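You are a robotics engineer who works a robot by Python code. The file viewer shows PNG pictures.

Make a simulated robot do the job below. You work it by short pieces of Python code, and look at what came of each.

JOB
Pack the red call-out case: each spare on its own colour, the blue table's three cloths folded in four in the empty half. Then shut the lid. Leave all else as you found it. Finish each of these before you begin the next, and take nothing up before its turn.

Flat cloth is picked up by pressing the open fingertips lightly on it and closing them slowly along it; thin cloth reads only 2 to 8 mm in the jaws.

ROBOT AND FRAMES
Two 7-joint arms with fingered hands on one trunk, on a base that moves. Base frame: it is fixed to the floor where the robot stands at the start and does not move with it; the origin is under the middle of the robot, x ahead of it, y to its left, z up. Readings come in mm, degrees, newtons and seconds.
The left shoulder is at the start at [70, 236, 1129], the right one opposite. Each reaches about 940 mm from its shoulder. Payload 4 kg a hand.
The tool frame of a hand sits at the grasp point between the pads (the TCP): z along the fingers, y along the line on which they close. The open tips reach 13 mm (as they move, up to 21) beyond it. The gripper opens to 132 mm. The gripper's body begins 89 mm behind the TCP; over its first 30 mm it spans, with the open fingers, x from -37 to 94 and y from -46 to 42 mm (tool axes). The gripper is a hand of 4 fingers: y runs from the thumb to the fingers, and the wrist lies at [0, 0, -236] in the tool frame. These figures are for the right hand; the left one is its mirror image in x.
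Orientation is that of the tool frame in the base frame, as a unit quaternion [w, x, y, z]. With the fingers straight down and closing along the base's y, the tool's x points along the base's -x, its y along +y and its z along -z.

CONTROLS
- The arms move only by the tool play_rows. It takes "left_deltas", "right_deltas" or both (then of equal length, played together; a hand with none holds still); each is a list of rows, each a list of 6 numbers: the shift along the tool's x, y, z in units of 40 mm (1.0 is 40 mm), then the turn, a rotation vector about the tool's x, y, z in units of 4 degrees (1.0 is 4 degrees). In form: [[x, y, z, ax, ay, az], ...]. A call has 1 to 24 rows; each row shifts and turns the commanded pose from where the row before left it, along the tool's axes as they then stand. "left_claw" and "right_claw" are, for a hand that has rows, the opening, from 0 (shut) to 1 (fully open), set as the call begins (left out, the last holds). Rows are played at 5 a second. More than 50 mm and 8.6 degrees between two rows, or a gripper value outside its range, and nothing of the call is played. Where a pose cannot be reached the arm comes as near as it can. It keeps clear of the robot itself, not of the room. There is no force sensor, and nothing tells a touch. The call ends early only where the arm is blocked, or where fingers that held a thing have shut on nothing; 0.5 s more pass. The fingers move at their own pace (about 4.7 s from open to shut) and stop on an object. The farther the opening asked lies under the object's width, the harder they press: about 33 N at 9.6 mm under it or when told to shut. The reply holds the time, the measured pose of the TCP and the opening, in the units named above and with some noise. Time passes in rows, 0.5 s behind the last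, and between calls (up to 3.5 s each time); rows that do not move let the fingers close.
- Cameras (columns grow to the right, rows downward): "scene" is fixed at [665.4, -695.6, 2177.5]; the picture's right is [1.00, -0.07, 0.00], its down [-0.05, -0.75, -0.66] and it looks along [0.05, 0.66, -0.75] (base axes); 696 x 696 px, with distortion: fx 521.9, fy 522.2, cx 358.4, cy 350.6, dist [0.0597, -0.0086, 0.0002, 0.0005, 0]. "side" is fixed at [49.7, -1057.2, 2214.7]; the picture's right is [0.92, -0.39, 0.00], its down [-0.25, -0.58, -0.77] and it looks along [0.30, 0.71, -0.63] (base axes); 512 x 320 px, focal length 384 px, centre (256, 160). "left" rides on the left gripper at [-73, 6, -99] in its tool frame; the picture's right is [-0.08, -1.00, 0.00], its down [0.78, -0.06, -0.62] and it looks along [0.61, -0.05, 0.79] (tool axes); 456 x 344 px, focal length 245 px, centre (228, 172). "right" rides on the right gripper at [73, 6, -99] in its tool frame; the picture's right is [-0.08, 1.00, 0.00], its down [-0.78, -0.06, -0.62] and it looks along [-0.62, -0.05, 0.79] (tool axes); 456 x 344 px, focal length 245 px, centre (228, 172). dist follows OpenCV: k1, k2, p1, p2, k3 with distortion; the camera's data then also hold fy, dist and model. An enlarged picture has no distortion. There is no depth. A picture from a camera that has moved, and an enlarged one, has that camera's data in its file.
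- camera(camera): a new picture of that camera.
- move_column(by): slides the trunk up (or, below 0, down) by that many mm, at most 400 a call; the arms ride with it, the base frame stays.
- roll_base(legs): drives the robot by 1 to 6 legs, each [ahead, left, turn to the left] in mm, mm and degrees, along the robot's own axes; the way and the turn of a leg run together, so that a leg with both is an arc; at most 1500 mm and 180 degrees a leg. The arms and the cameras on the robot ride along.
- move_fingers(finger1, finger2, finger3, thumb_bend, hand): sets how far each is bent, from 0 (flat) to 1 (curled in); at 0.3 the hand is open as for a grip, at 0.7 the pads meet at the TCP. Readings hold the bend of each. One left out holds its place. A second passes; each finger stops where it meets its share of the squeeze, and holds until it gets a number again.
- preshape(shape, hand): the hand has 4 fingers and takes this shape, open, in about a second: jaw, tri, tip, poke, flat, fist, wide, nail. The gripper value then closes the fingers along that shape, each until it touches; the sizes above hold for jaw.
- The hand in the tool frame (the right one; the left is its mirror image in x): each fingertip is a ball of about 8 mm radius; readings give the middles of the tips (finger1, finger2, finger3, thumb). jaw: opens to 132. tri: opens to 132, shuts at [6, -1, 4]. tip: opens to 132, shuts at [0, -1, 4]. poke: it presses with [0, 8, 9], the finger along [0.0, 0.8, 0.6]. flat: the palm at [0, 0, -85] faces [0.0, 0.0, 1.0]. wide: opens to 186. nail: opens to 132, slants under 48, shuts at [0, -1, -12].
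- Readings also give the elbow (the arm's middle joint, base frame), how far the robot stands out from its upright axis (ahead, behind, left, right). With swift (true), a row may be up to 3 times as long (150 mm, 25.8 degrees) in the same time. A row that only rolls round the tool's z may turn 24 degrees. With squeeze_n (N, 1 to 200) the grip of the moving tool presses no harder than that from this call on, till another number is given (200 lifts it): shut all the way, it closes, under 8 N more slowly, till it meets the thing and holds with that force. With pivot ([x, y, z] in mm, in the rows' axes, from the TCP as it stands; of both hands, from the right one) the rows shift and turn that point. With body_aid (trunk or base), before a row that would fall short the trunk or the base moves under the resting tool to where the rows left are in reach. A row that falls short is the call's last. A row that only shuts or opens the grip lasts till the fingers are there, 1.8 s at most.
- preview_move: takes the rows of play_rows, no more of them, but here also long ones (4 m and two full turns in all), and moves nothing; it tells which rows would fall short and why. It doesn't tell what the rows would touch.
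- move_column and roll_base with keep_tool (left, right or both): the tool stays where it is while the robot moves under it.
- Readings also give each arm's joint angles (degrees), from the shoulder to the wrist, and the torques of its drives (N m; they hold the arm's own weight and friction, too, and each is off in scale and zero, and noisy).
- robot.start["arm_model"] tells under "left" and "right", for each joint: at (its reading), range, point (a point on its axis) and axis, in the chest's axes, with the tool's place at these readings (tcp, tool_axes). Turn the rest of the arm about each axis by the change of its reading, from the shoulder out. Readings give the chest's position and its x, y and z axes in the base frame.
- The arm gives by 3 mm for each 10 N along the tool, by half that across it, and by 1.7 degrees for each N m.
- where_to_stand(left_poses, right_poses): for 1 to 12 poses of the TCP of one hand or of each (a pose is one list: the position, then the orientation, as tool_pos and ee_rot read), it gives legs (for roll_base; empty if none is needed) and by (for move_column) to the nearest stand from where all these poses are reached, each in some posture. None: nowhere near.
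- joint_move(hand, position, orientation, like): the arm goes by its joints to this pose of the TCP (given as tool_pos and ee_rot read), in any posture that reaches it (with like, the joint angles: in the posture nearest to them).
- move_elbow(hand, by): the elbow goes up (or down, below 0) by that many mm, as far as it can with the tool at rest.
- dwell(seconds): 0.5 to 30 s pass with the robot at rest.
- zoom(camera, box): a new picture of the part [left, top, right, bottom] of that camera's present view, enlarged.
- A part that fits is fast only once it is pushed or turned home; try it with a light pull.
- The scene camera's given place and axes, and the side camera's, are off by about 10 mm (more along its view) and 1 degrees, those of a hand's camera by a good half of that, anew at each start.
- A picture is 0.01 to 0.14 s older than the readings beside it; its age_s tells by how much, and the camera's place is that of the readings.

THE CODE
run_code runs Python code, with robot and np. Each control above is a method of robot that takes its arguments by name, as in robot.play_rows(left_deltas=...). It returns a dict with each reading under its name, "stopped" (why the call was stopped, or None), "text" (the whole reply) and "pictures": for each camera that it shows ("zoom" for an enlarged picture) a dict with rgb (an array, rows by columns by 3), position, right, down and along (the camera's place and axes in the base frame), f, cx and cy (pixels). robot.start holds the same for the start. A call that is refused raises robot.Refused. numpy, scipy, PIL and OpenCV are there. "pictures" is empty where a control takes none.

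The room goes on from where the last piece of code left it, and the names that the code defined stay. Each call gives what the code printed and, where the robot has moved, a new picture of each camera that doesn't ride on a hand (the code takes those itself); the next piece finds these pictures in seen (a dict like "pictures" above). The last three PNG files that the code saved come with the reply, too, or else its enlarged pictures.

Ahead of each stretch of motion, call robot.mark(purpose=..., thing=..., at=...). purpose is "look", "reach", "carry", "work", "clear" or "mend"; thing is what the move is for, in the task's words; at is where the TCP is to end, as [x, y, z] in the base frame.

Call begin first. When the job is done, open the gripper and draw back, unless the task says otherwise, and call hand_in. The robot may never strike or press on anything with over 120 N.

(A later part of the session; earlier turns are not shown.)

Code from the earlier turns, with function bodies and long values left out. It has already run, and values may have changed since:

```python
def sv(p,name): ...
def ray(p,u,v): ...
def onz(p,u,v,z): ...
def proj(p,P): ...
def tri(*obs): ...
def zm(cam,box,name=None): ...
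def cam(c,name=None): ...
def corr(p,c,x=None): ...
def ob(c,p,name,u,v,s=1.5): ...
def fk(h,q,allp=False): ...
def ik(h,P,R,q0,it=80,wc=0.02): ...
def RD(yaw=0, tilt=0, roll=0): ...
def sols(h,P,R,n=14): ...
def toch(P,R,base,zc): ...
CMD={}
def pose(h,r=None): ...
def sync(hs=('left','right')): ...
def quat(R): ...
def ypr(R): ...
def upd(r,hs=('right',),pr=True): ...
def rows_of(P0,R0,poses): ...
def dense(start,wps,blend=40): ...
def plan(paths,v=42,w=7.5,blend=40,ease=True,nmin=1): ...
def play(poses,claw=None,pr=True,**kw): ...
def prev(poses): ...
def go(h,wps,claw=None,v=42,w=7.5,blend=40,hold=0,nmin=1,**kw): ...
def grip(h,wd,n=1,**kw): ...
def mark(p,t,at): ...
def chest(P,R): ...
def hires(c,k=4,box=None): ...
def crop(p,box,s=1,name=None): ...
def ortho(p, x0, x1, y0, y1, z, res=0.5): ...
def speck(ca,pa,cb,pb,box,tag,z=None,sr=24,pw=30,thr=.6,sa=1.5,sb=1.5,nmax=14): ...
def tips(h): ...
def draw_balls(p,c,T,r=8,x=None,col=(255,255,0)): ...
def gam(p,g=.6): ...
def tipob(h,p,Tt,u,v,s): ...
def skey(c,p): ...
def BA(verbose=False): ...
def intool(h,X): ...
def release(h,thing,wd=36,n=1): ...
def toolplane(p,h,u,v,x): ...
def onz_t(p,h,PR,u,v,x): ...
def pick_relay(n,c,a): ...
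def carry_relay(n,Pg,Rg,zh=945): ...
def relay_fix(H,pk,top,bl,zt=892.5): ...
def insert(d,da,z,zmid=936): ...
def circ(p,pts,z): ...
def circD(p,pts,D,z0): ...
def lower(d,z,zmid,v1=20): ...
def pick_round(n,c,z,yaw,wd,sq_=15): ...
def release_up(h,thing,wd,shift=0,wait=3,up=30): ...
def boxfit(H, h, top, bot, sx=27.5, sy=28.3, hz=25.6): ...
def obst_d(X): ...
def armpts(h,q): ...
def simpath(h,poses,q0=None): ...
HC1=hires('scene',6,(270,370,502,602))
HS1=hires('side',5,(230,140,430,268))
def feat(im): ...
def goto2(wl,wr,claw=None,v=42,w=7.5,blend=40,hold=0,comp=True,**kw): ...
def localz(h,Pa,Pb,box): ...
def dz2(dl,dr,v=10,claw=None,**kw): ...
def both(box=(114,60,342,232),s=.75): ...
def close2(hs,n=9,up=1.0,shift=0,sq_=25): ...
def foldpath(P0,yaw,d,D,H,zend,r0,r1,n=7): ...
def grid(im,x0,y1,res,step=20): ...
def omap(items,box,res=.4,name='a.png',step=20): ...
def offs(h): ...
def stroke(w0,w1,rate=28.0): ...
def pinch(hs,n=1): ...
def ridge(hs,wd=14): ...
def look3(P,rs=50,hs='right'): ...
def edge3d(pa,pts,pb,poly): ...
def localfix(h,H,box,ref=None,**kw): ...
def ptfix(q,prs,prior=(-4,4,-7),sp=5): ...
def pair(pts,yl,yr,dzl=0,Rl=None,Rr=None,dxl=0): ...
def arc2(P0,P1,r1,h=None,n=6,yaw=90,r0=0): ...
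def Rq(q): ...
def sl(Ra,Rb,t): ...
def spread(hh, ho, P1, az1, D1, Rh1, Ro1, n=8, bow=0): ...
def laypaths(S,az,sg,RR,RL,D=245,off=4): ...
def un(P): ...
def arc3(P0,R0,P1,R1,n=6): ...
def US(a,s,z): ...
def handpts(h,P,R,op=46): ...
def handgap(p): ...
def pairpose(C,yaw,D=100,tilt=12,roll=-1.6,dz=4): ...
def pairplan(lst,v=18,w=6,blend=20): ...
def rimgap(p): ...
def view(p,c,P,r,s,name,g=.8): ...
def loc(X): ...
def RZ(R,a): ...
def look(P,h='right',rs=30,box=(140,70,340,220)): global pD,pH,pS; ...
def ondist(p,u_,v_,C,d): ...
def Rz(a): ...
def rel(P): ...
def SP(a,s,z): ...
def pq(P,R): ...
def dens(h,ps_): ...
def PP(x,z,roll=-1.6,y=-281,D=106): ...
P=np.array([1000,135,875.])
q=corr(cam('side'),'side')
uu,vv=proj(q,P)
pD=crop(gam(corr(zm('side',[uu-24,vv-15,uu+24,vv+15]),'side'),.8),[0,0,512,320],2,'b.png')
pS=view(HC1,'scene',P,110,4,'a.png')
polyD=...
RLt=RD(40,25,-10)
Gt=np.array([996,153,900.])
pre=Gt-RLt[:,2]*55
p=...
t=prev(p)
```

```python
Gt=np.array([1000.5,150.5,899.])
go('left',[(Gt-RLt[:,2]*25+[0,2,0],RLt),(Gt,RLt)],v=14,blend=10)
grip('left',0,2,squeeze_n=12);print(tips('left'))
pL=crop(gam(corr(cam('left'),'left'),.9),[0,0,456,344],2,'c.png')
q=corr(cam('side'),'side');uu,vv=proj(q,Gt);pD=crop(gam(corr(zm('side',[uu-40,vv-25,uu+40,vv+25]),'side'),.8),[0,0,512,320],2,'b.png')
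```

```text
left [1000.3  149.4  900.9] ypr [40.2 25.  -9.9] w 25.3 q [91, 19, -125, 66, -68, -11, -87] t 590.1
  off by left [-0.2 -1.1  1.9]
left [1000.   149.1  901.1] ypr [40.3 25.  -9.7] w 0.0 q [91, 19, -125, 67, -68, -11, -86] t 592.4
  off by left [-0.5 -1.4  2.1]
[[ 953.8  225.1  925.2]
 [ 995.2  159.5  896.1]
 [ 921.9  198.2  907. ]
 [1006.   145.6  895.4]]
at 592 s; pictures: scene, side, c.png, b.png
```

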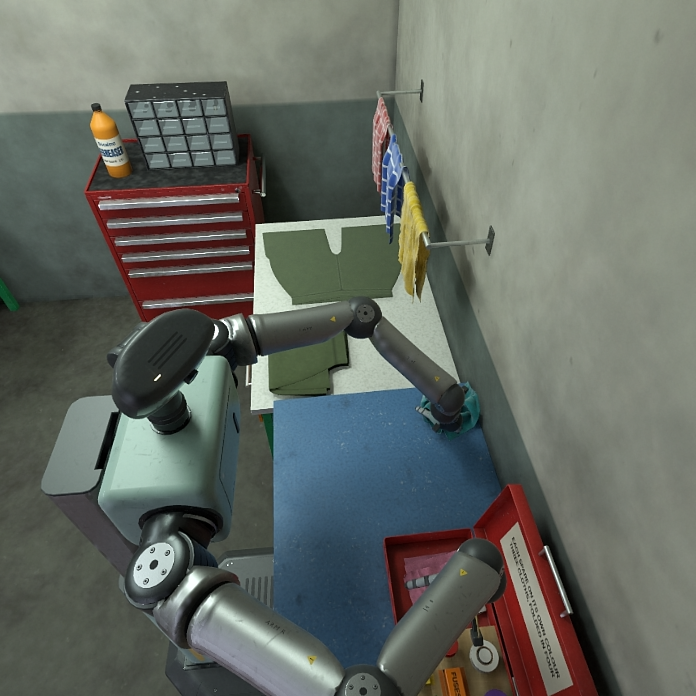

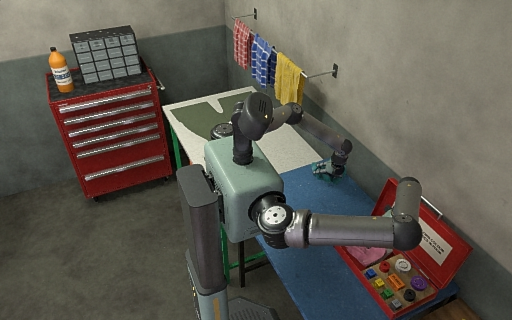

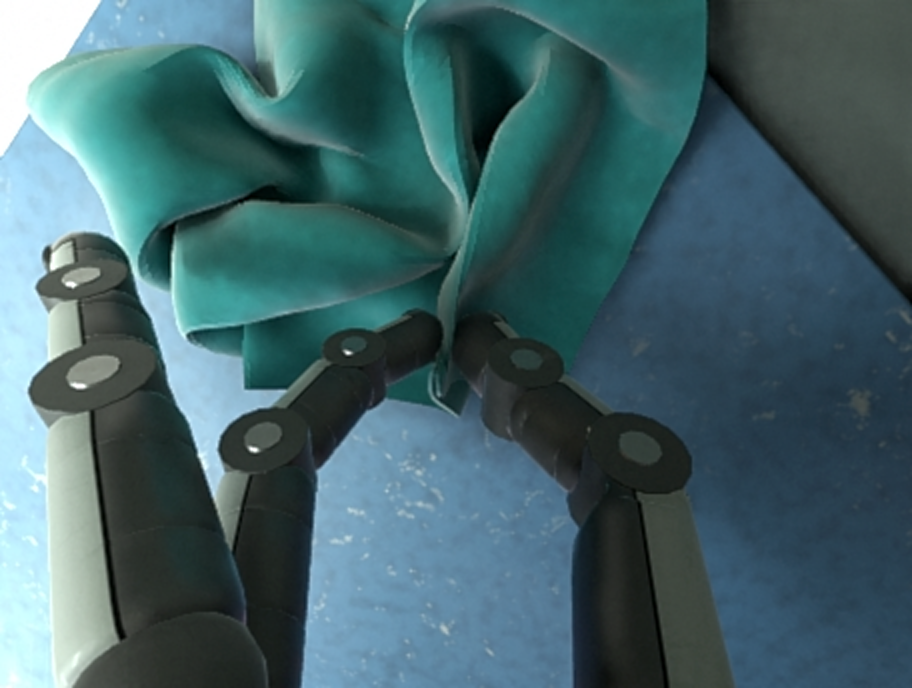

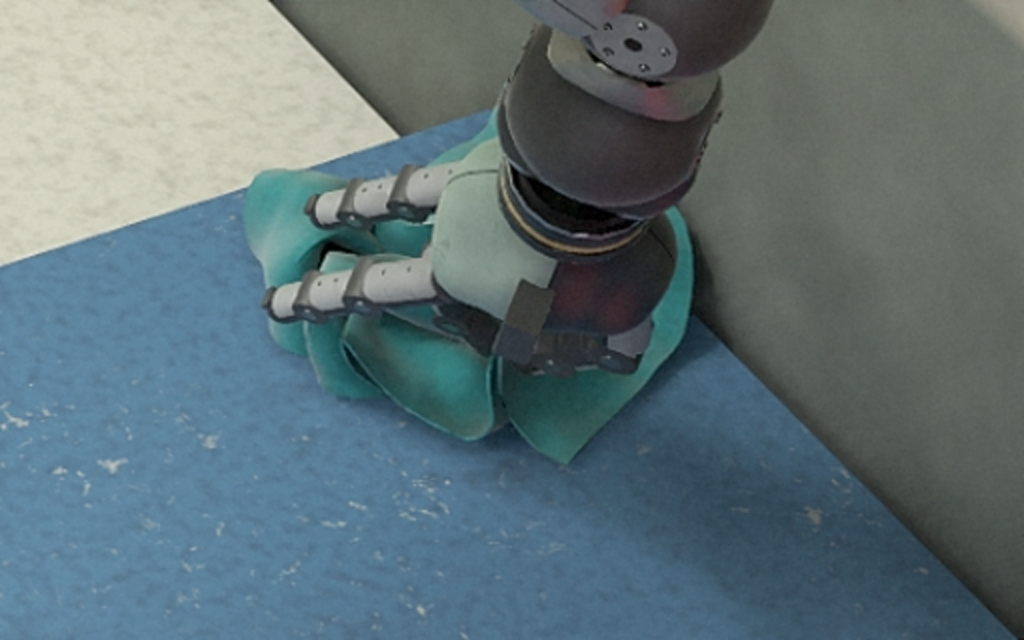

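```python
L0=CMD['left'][0]
WL=[(L0+[-12,-14,40],RD(41,20,-8)),(np.array([945,90,990.]),RD(45,3,-3)),(np.array([895,35,1015.]),RD(50,-15,0))]
RRp=RD(55,70)
WR=[(np.array([860,-290,1035.]),sl(CMD['right'][1],RRp,.25)),(np.array([805,-190,1030.]),sl(CMD['right'][1],RRp,.65)),(np.array([805,-85,990.]),RRp)]
p=plan({'left':WL,'right':WR},v=24,w=7,blend=40);t=prev(p);print(len(p['left']),t[:400]);print(handgap(p))
for h in p: print(simpath(h,p[h])[-1])
print([ (P+R@np.array([94,6,-95])).round() for P,R in p['right'][::3]])
```

```text
14 every row is in reach
left fingertips at the last pose, as now bent (base frame): [[840.0, 108.0, 1011.0], [885.0, 39.0, 1009.0], [811.0, 75.0, 1024.0], [899.0, 28.0, 1011.0]]
right fingertips at the last pose, as now bent (base frame): [[712.0, -42.0, 973.0], [783.0, -65.0, 989.0], [718.0, -30.0, 1017.0], [830.0, -99.0, 990.0]]
[321, 315, 309, 301, 302, 291, 272, 254, 236, 219, 201, 170, 139, 126]
(array([ 101.7,   32.8, -114. ,   83.1,  -70.8,   26.5,  -79.1]), np.float64(3.3943408695147594e-13), np.float64(13.167115228539004))
(array([ 41.5,  44.7, -88.1, 121.2,   9.3, -24.7, -42.3]), np.float64(9.86718470326134e-14), np.float64(22.802048981847776))
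[array([ 894., -456., 1093.]), array([ 834., -410., 1074.]), array([ 779., -351., 1040.]), array([ 743., -276.,  994.]), array([ 732., -194.,  942.])]
at 592 s; pictures: scene, side
```

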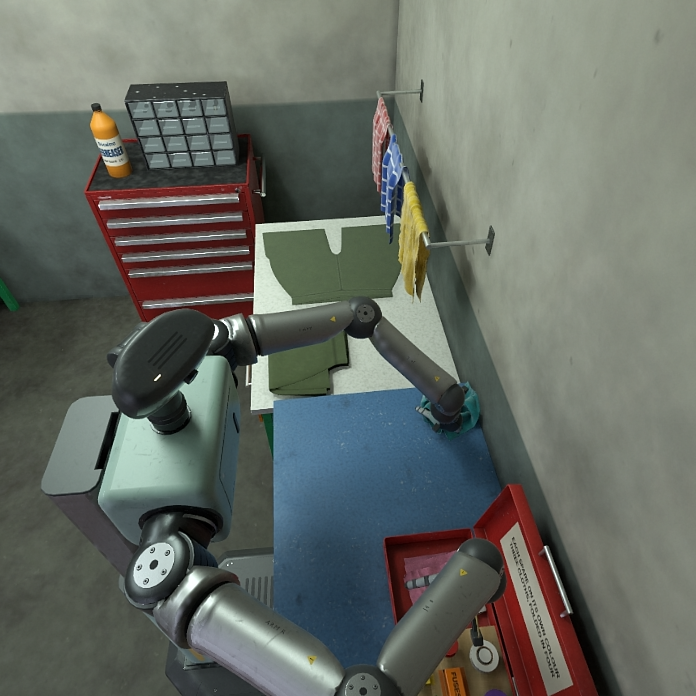

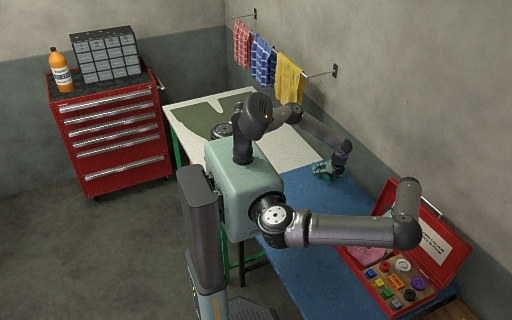

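```python
mark('work','teal cloth',[895,35,1015])
play(p,{'right':36});print(tips('left')[[1,3]])
look([900,45,950],'right',50,(78,20,378,246))
```

```text
left [ 893.8   34.5 1016.4] ypr [ 49.9 -15.    0.1] w 0.0 q [102, 33, -114, 84, -71, 26, -79] t 595.7
right [803.1 -85.  990.9] ypr [55.3 70.2  0.6] w 36.1 q [56, 43, -107, 121, 20, -26, -38] t 595.7
  off by right [-1.9  0.   0.9]
[[ 885.3   39.8 1008.9]
 [ 898.5   28.5 1011.8]]
at 596 s; pictures: scene, side, a.png, b.png, c.png
```

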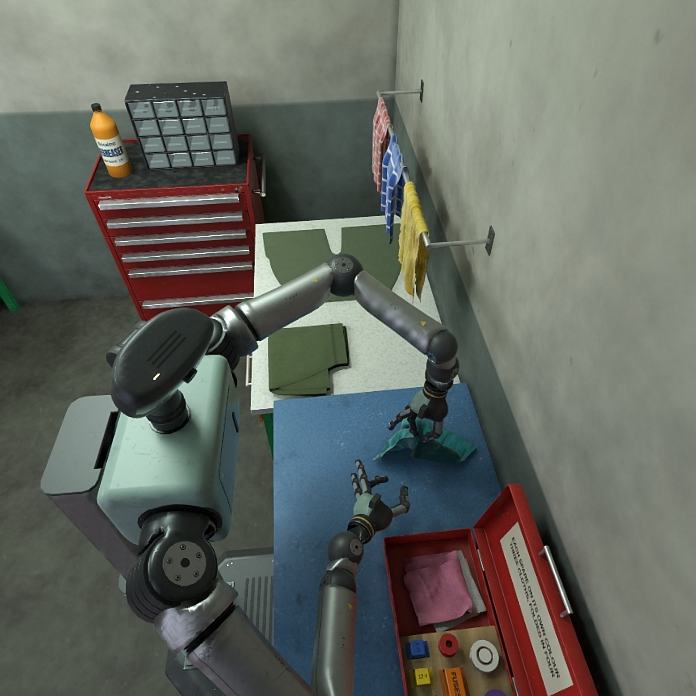

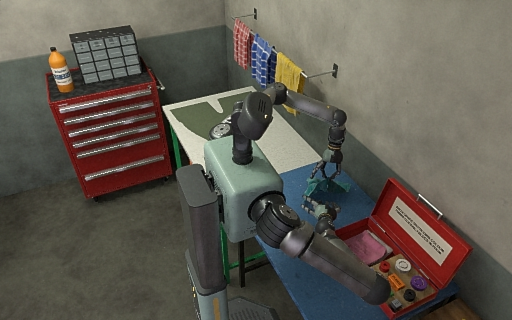

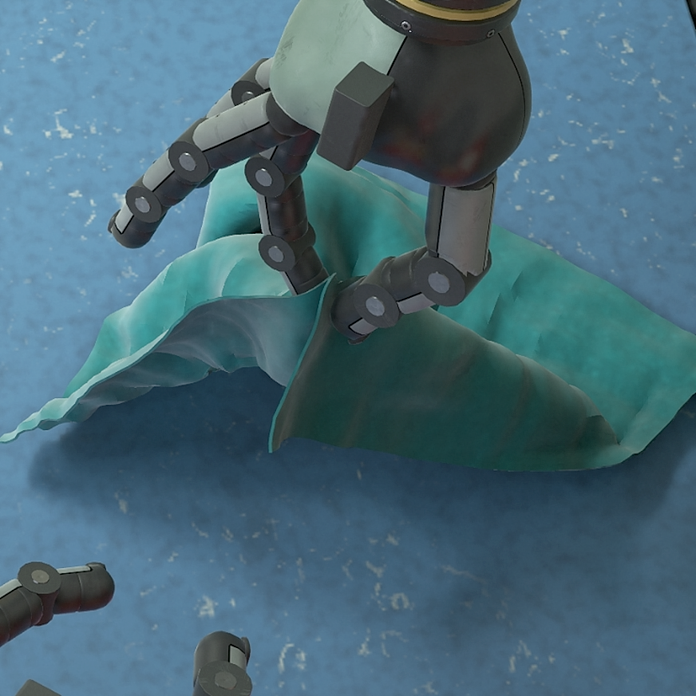

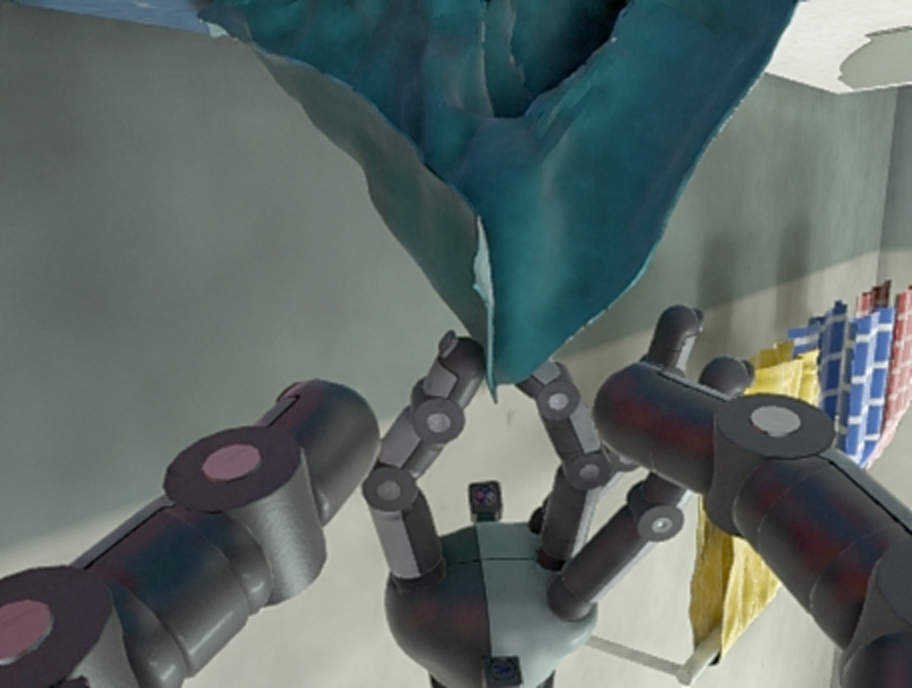

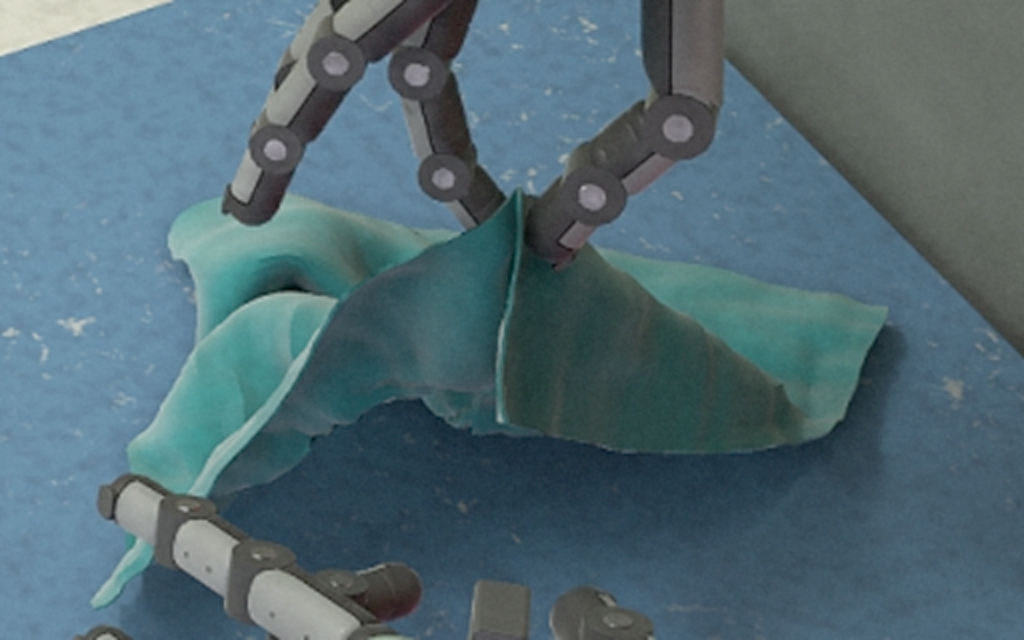

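```python
look([900,45,950],'right',50,(78,20,378,246))
print('E',tri((pS,272,452),(pH,480,216),(pD,502,422)))
edge3d(pS,[(274,420),(290,385),(308,345),(320,305)],pH,[(480,216),(490,260),(493,320),(495,400)])
print('lower');edge3d(pS,[(292,437),(330,447),(400,457),(500,470)],pH,[(480,216),(460,188),(425,162),(400,130),(370,100),(300,65)])
print('G',tri((pS,0,442),(pD,93,606)))
```

```text
E (array([863.9,   1.3, 960.1]), [2.9, 2.0, 4.2])
(274, 420) [862.9   6.  970.8] [0.0, 0.0]
(290, 385) [869.9  16.  978.3] [0.0, 0.0]
(308, 345) [877.6  27.  987.7] [0.0, 0.0]
(320, 305) [ 881.1   31.2 1008.4] [0.0, 0.0]
lower
(292, 437) [871.3   8.3 953.6] [0.0, 0.0]
(330, 447) [887.    9.4 942.2] [0.0, 0.0]
(400, 457) [917.4  16.2 919.1] [0.1, 0.1]
(500, 470) [956.3  21.1 902.5] [4.8, 4.8]
G (array([766.9,  57.7, 876.7]), [2.2, 2.2])
at 596 s; pictures: a.png, b.png, c.png
```

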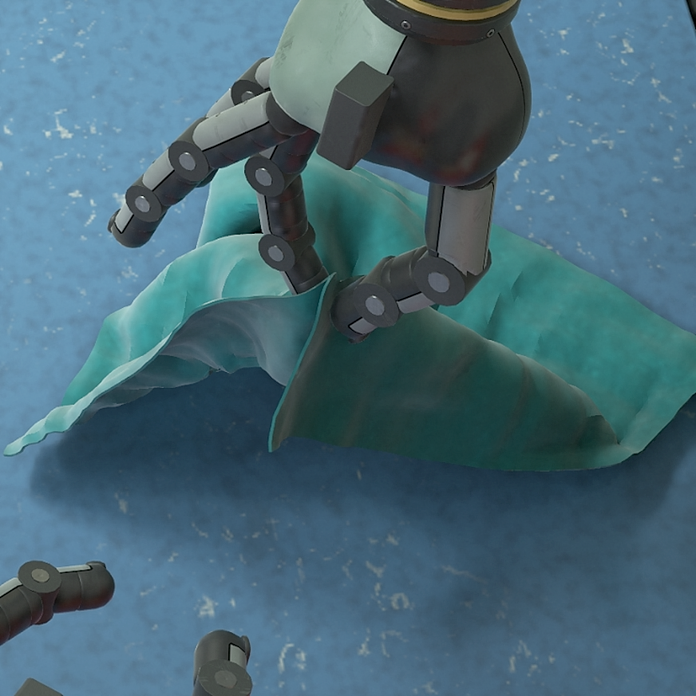

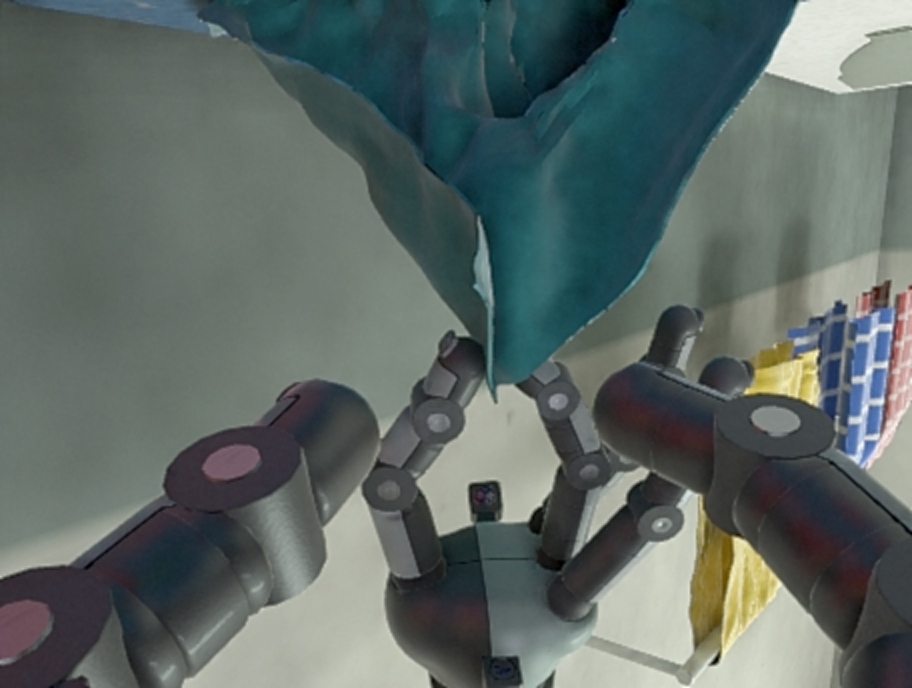

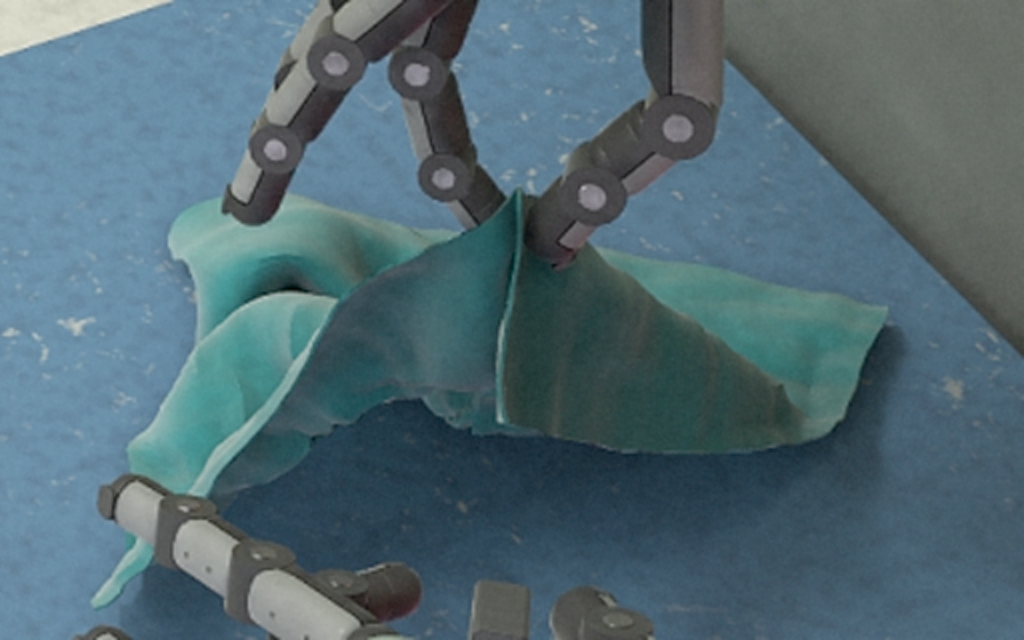

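```python
RRp=RD(68,70)
mark('reach','teal cloth corner',[873,7,964])
p=plan({'right':[(np.array([856,-28,972.]),RRp)]},v=22,w=7);t=prev(p);print(t[:100],handgap({'right':p['right'],'left':[CMD['left']]*len(p['right'])}))
play(p,{'right':30});print(tips('right'))
look([870,5,960],'right',30,(140,70,340,220))
```

```text
every row is in reach
right fingertips at the last pose, as now bent (base frame): [[752.0, -8.0, 95 [115, 96, 78, 61, 54]
right [854.9 -28.2 972.9] ypr [68.4 70.1  0.3] w 29.5 q [64, 33, -106, 103, 7, -8, -27] t 598.4
[[754.8  -6.6 954.2]
 [835.5 -15.2 970.7]
 [759.3   6.5 998.2]
 [877.9 -33.6 971.6]]
at 598 s; pictures: scene, side, a.png, b.png, c.png
```

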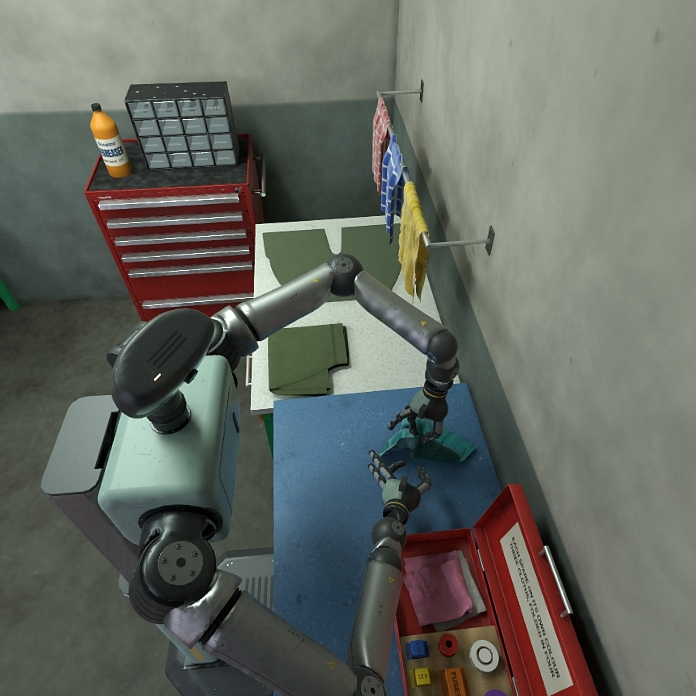

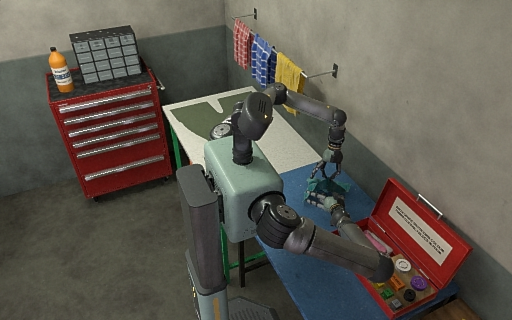

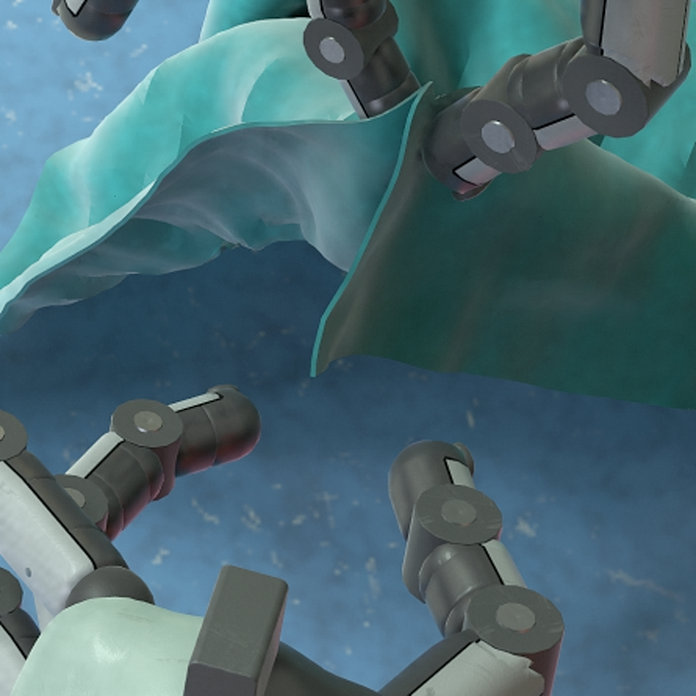

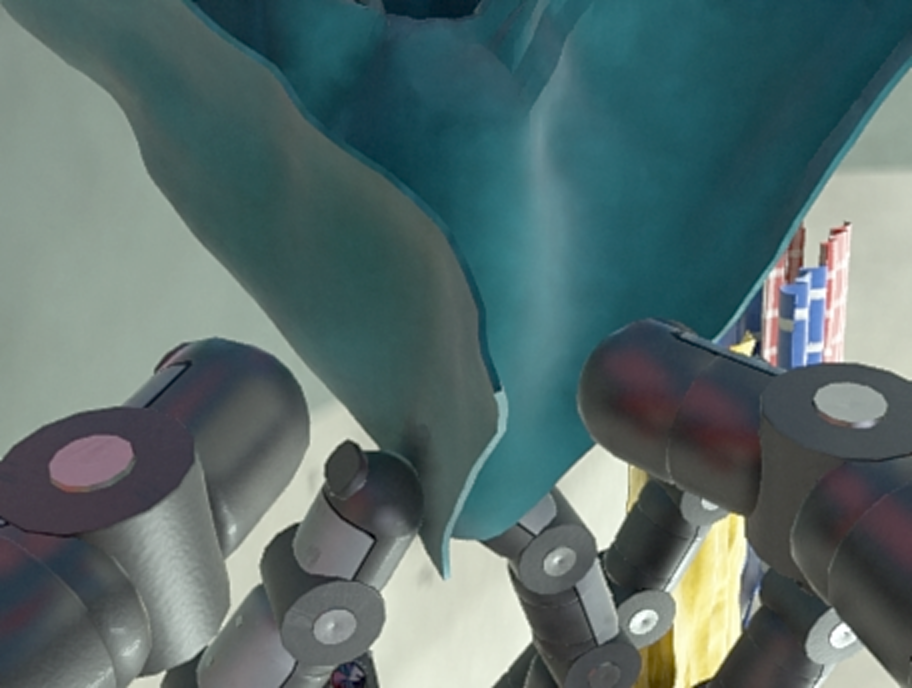

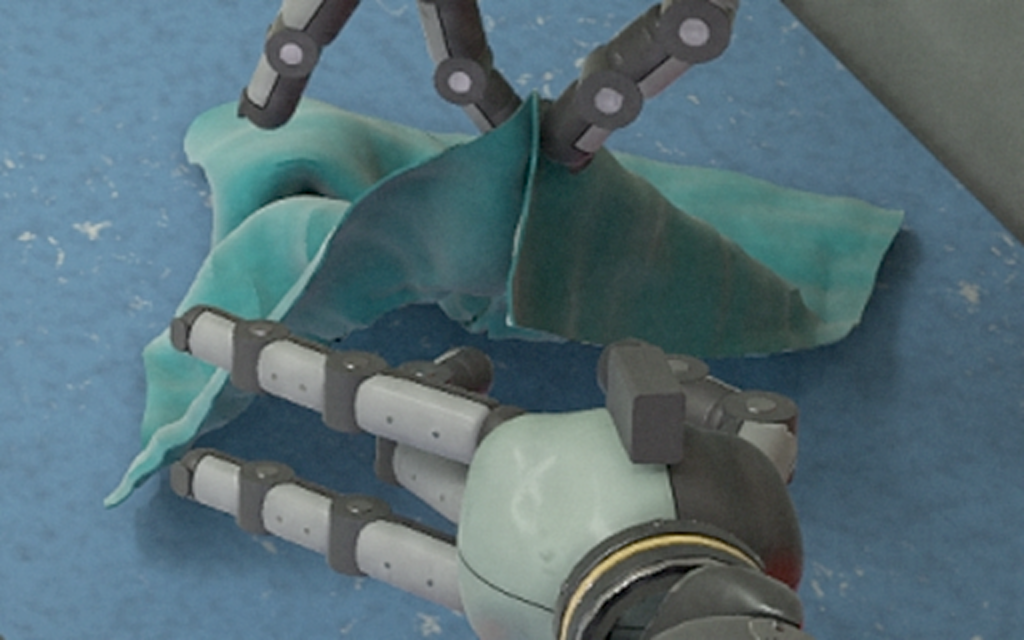

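```python
print('E',tri((pS,313,376),(pH,499,392)),tri((pS,313,376),(pH,499,392),(pD,510,323)))
print('f2',tri((pS,226,422),(pH,645,388)),'th',tri((pS,425,478),(pH,222,420)))
edge3d(pS,[(322,325),(350,270)],pH,[(499,392),(502,425),(470,485),(448,540),(446,577)])
edge3d(pS,[(335,358),(365,356),(420,368)],pH,[(499,392),(482,340),(470,275),(440,220),(385,170),(310,120)])
```

```text
E (array([855.8,  -8. , 975.5]), [1.0, 1.0]) (array([856.1,  -7.6, 975.8]), [1.1, 1.1, 0.8])
f2 (array([835.5, -16.2, 972. ]), [0.8, 0.8]) th (array([878.3, -34.2, 972.6]), [0.1, 0.1])
(322, 325) [859.   -1.5 985.4] [0.0, 0.0]
(350, 270) [865.8   6.2 995.2] [0.0, 0.0]
(335, 358) [864.9   5.1 959.4] [0.0, 0.0]
(365, 356) [872.9   9.2 952.2] [0.0, 0.0]
(420, 368) [886.6  10.5 942.9] [0.0, 0.0]
at 598 s; pictures: none, as the robot has not moved
```

```python
go('right',[(np.array([864.5,1,977.]),RRp)],v=12)
grip('right',0,2,squeeze_n=12);t_=tips('right');print(t_,np.linalg.norm(t_[1]-t_[3]))
look([870,5,975],'right',30,(140,70,340,220))
```

```text
right [863.2   0.7 977.8] ypr [68.4 70.1  0.3] w 29.5 q [64, 29, -104, 100, 6, -10, -26] t 599.4
right [863.1   0.3 977.8] ypr [68.5 70.2  0.4] w 0.0 q [64, 29, -104, 100, 6, -10, -26] t 601.3
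[[ 765.1   21.8  958.7]
 [ 858.2    9.8  975.5]
 [ 771.    36.3 1001.9]
 [ 871.8    2.7  975.8]] 15.374654467662076
at 601 s; pictures: scene, side, a.png, b.png, c.png
```

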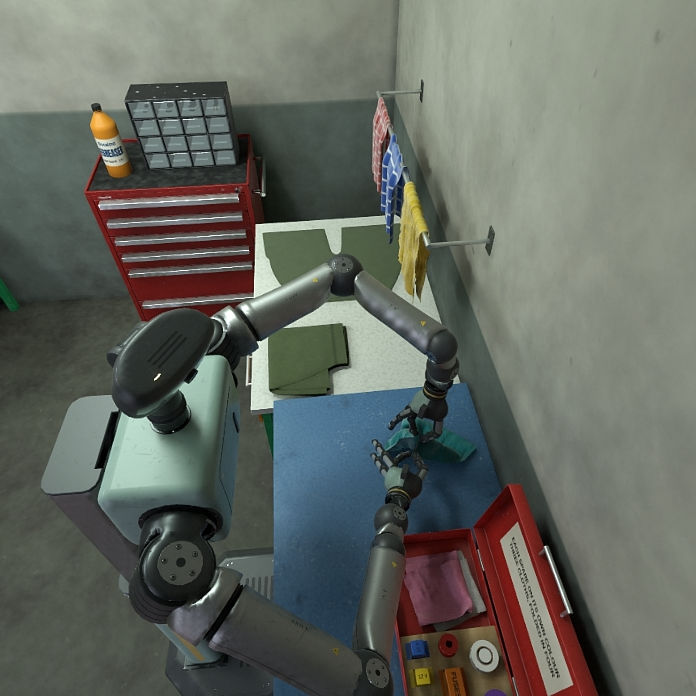

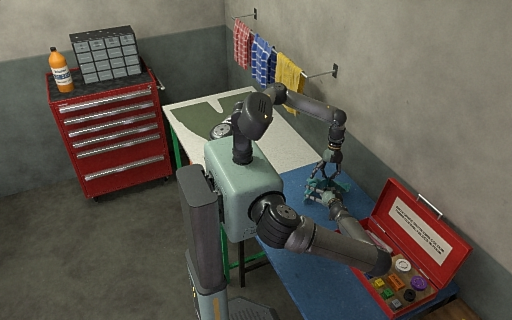

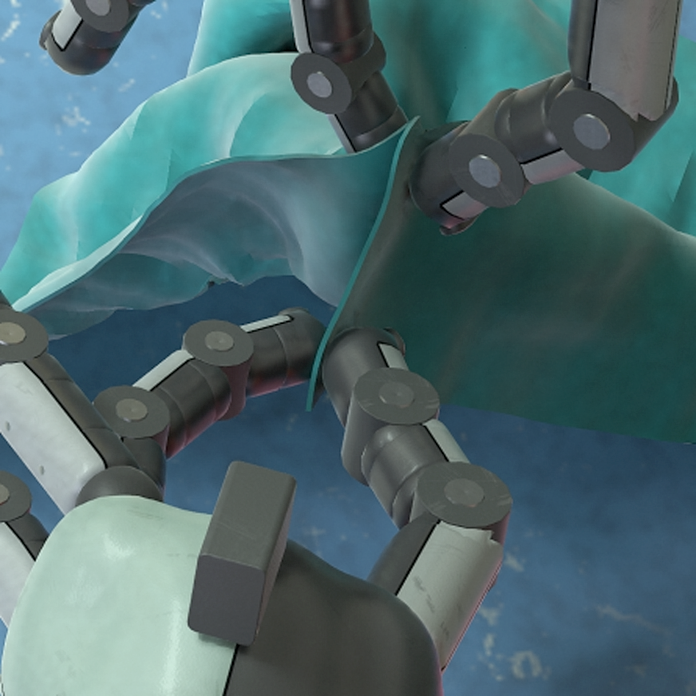

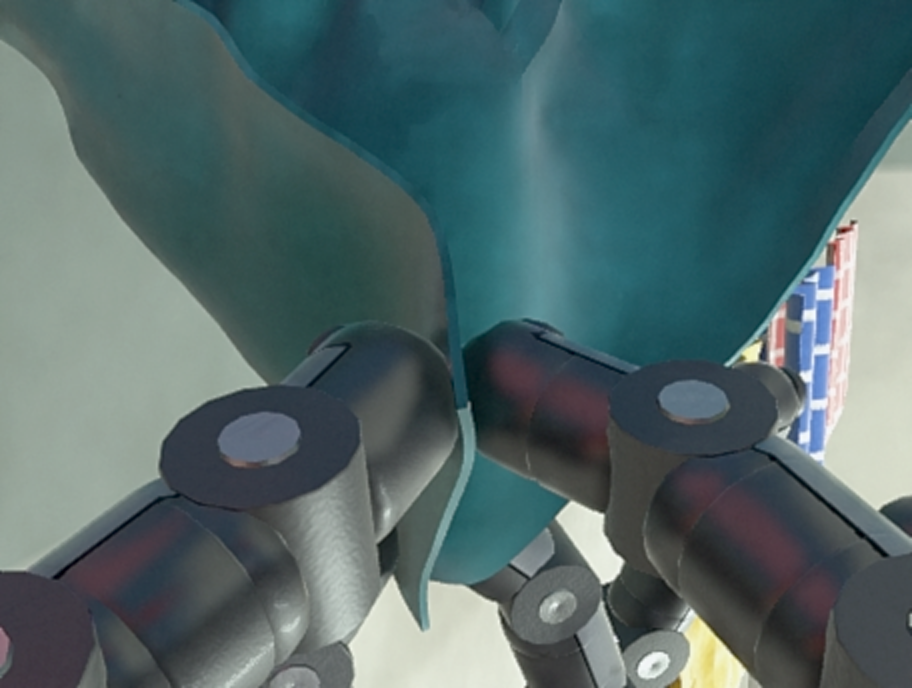

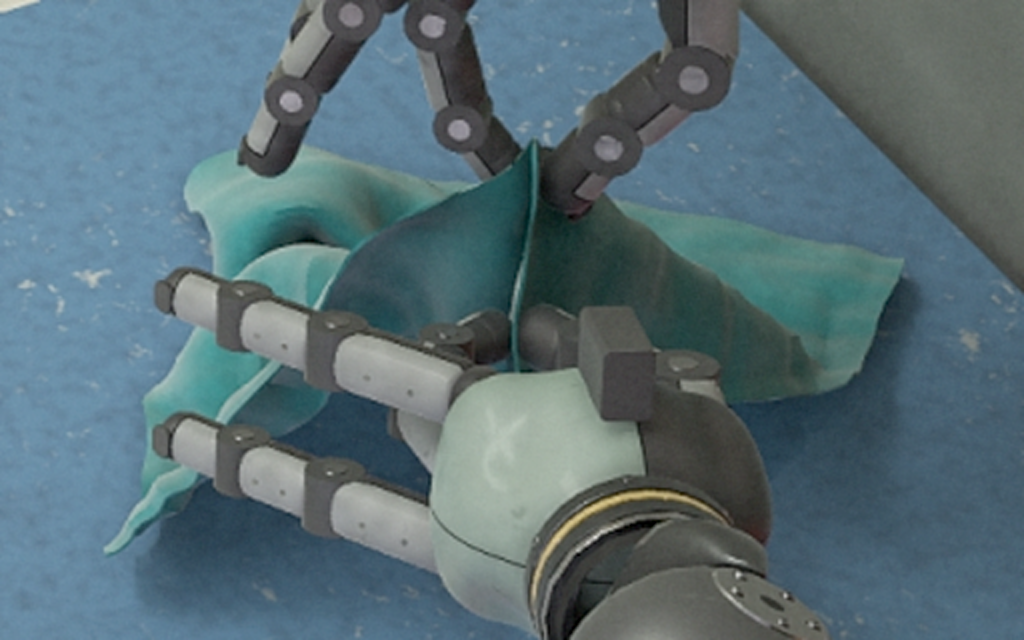

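```python
P=np.array([790,65,895.])
q=corr(cam('scene'),'scene');uu,vv=proj(q,P);pS=corr(zm('scene',[uu-30,vv-30,uu+30,vv+30]),'scene');sv(gam(pS,.9),'a.png')
pR=crop(gam(corr(cam('right'),'right'),.7),[0,0,456,344],2,'b.png')
pL=crop(gam(corr(cam('left'),'left'),.9),[0,0,456,344],2,'c.png')
print(proj(pR,P),proj(pL,P))
```

```text
[823.5 -57.4] [254.9 195.5]
at 601 s; pictures: a.png, b.png, c.png
```

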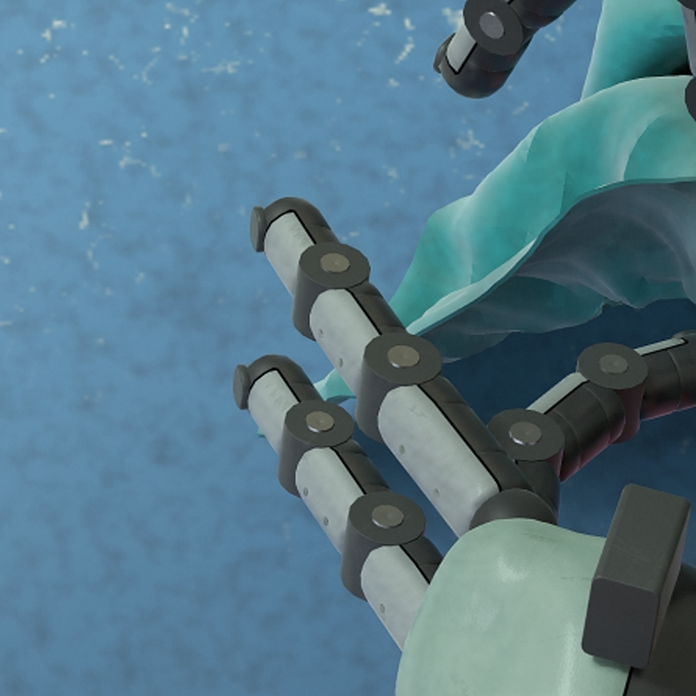

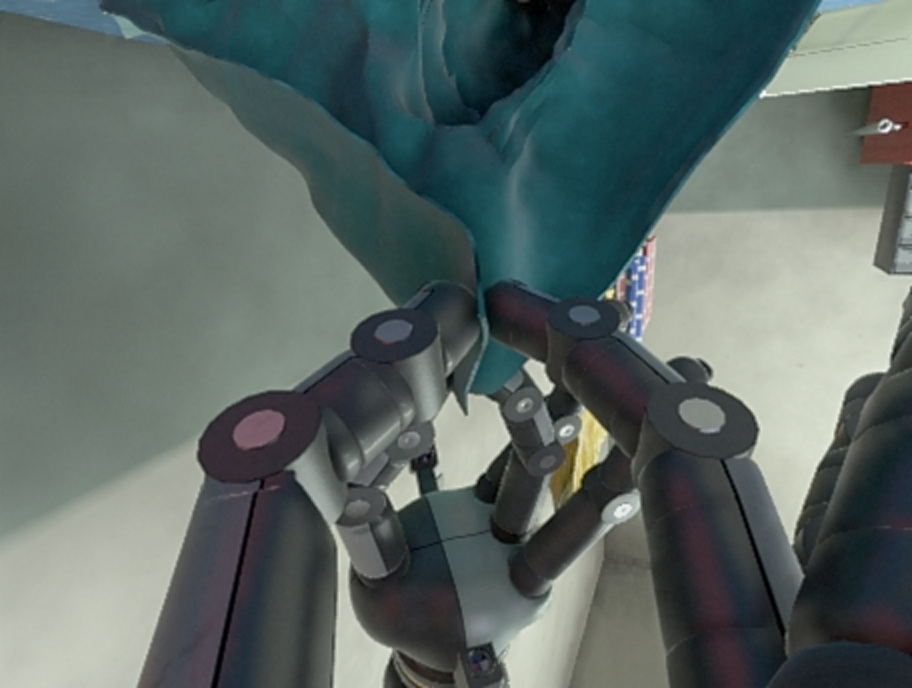

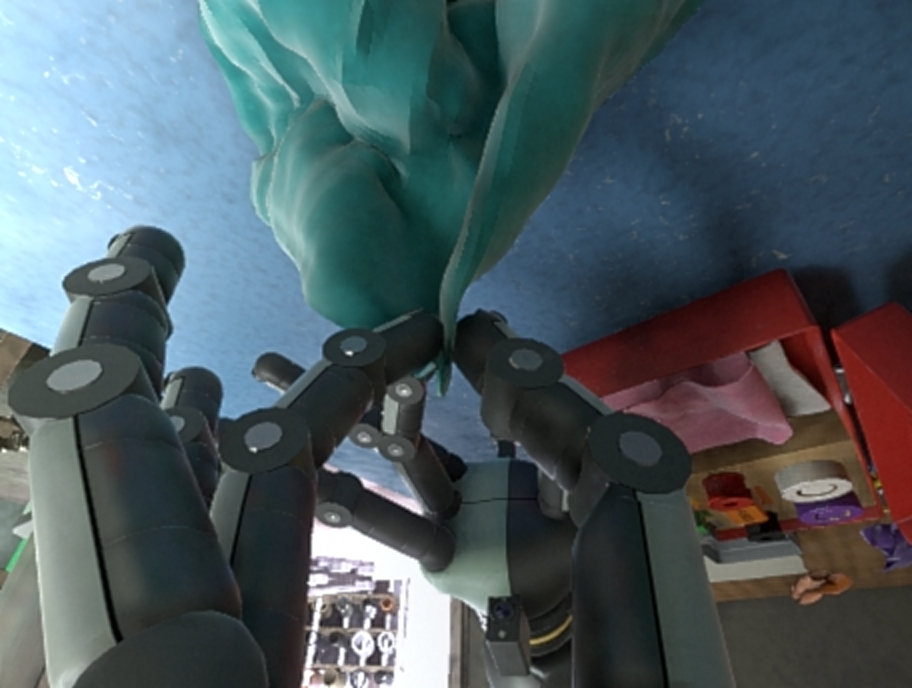

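```python
L0,RL0=CMD['left'];R0,RR0=CMD['right']
RLq=RD(150,-30);RRq=RD(160,10,15)
WL=[(L0+[3,10,14],RL0),(np.array([895,120,1060.]),sl(RL0,RLq,.2)),(np.array([850,205,1065.]),sl(RL0,RLq,.45)),(np.array([765,200,1040.]),sl(RL0,RLq,.75)),(np.array([725,130,1000.]),RLq)]
WR=[(R0+[0,-2,4],RR0),(np.array([868,0,1010.]),sl(RR0,RRq,.15)),(np.array([874,15,1070.]),sl(RR0,RRq,.45)),(np.array([878,35,1125.]),sl(RR0,RRq,.75)),(np.array([880,50,1160.]),RRq)]
p=plan({'left':WL,'right':WR},v=28,w=7,blend=30)
p={h:[CMD[h]]*3+p[h] for h in p}
t=prev(p);print(len(p['left']),t[:500]);print(handgap(p))
for h in p: print([int(m) for q,e,m in simpath(h,p[h])],simpath(h,p[h])[-1])
```

```text
20 every row is in reach
left fingertips at the last pose, as now bent (base frame): [[670.0, 71.0, 985.0], [722.0, 119.0, 995.0], [703.0, 51.0, 1009.0], [730.0, 135.0, 996.0]]
right fingertips at the last pose, as now bent (base frame): [[863.0, -50.0, 1140.0], [875.0, 44.0, 1153.0], [821.0, -34.0, 1148.0], [881.0, 57.0, 1158.0]]
[29, 29, 29, 41, 56, 76, 96, 110, 124, 139, 153, 162, 163, 164, 167, 169, 169, 168, 169, 171]
[13, 13, 14, 13, 13, 13, 13, 13, 13, 13, 13, 14, 15, 18, 20, 15, 10, 5, 1, 0] (array([ 77.8,  91.5, -96.7, 144. , -47.9, -23.7,  10.9]), np.float64(2.505838940938857), np.float64(0.0))
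[44, 44, 44, 43, 43, 43, 43, 45, 46, 47, 44, 41, 37, 33, 30, 26, 22, 17, 12, 10] (array([ 113.9,  -12.4, -108.6,   60.1,  -61.2,   39.9,  -75.7]), np.float64(2.8827329117914353e-13), np.float64(10.589701695249316))
at 601 s; pictures: scene, side
```

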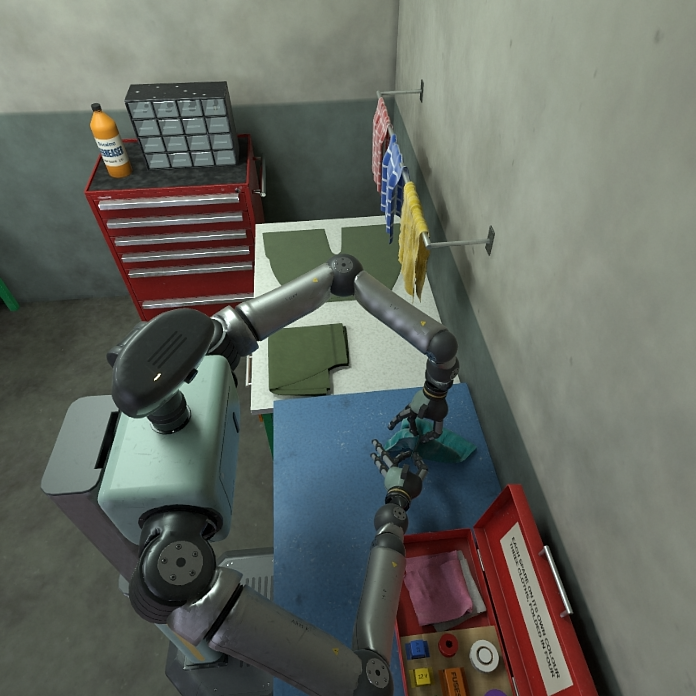

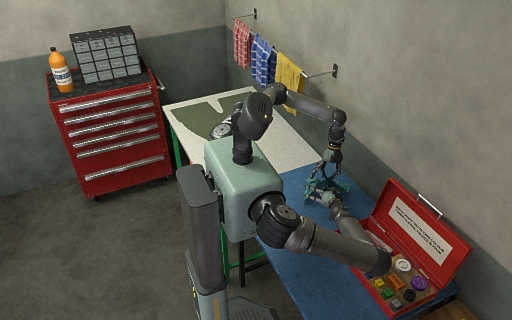

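```python
RLq=RD(135,-18)
WL=[(L0+[3,10,14],RL0),(np.array([895,110,1055.]),sl(RL0,RLq,.2)),(np.array([860,190,1060.]),sl(RL0,RLq,.45)),(np.array([800,205,1040.]),sl(RL0,RLq,.75)),(np.array([760,160,1005.]),RLq)]
p=plan({'left':WL,'right':WR},v=28,w=7,blend=30)
p={h:[CMD[h]]*3+p[h] for h in p}
t=prev(p);print(len(p['left']),t[:100],min(handgap(p)),simpath('left',p['left'])[-1])
mark('work','teal cloth',[880,50,1160])
if t.startswith('every'):
    play(p,{'left':34})
    look([880,60,950],'left',70,(0,0,456,344))
```

```text
20 every row is in reach
left fingertips at the last pose, as now bent (base frame): [[690.0, 119.0, 99 29 (array([ 91. ,  80.8, -99. , 130. , -65.8,  -6.1,   2.2]), np.float64(2.2090774468870217e-13), np.float64(14.02799511579289))
left [ 759.1  160.7 1005.5] ypr [134.8 -18.    0.2] w 33.4 q [103, 81, -112, 131, -64, -6, 2] t 607.2
right [ 878.    49.7 1160.9] ypr [159.8   9.8  15.1] w 0.0 q [122, -12, -121, 68, -42, 46, -61] t 607.2
  off by right [-2.  -0.3  0.9]
at 608 s; pictures: scene, side, a.png, b.png, c.png
```

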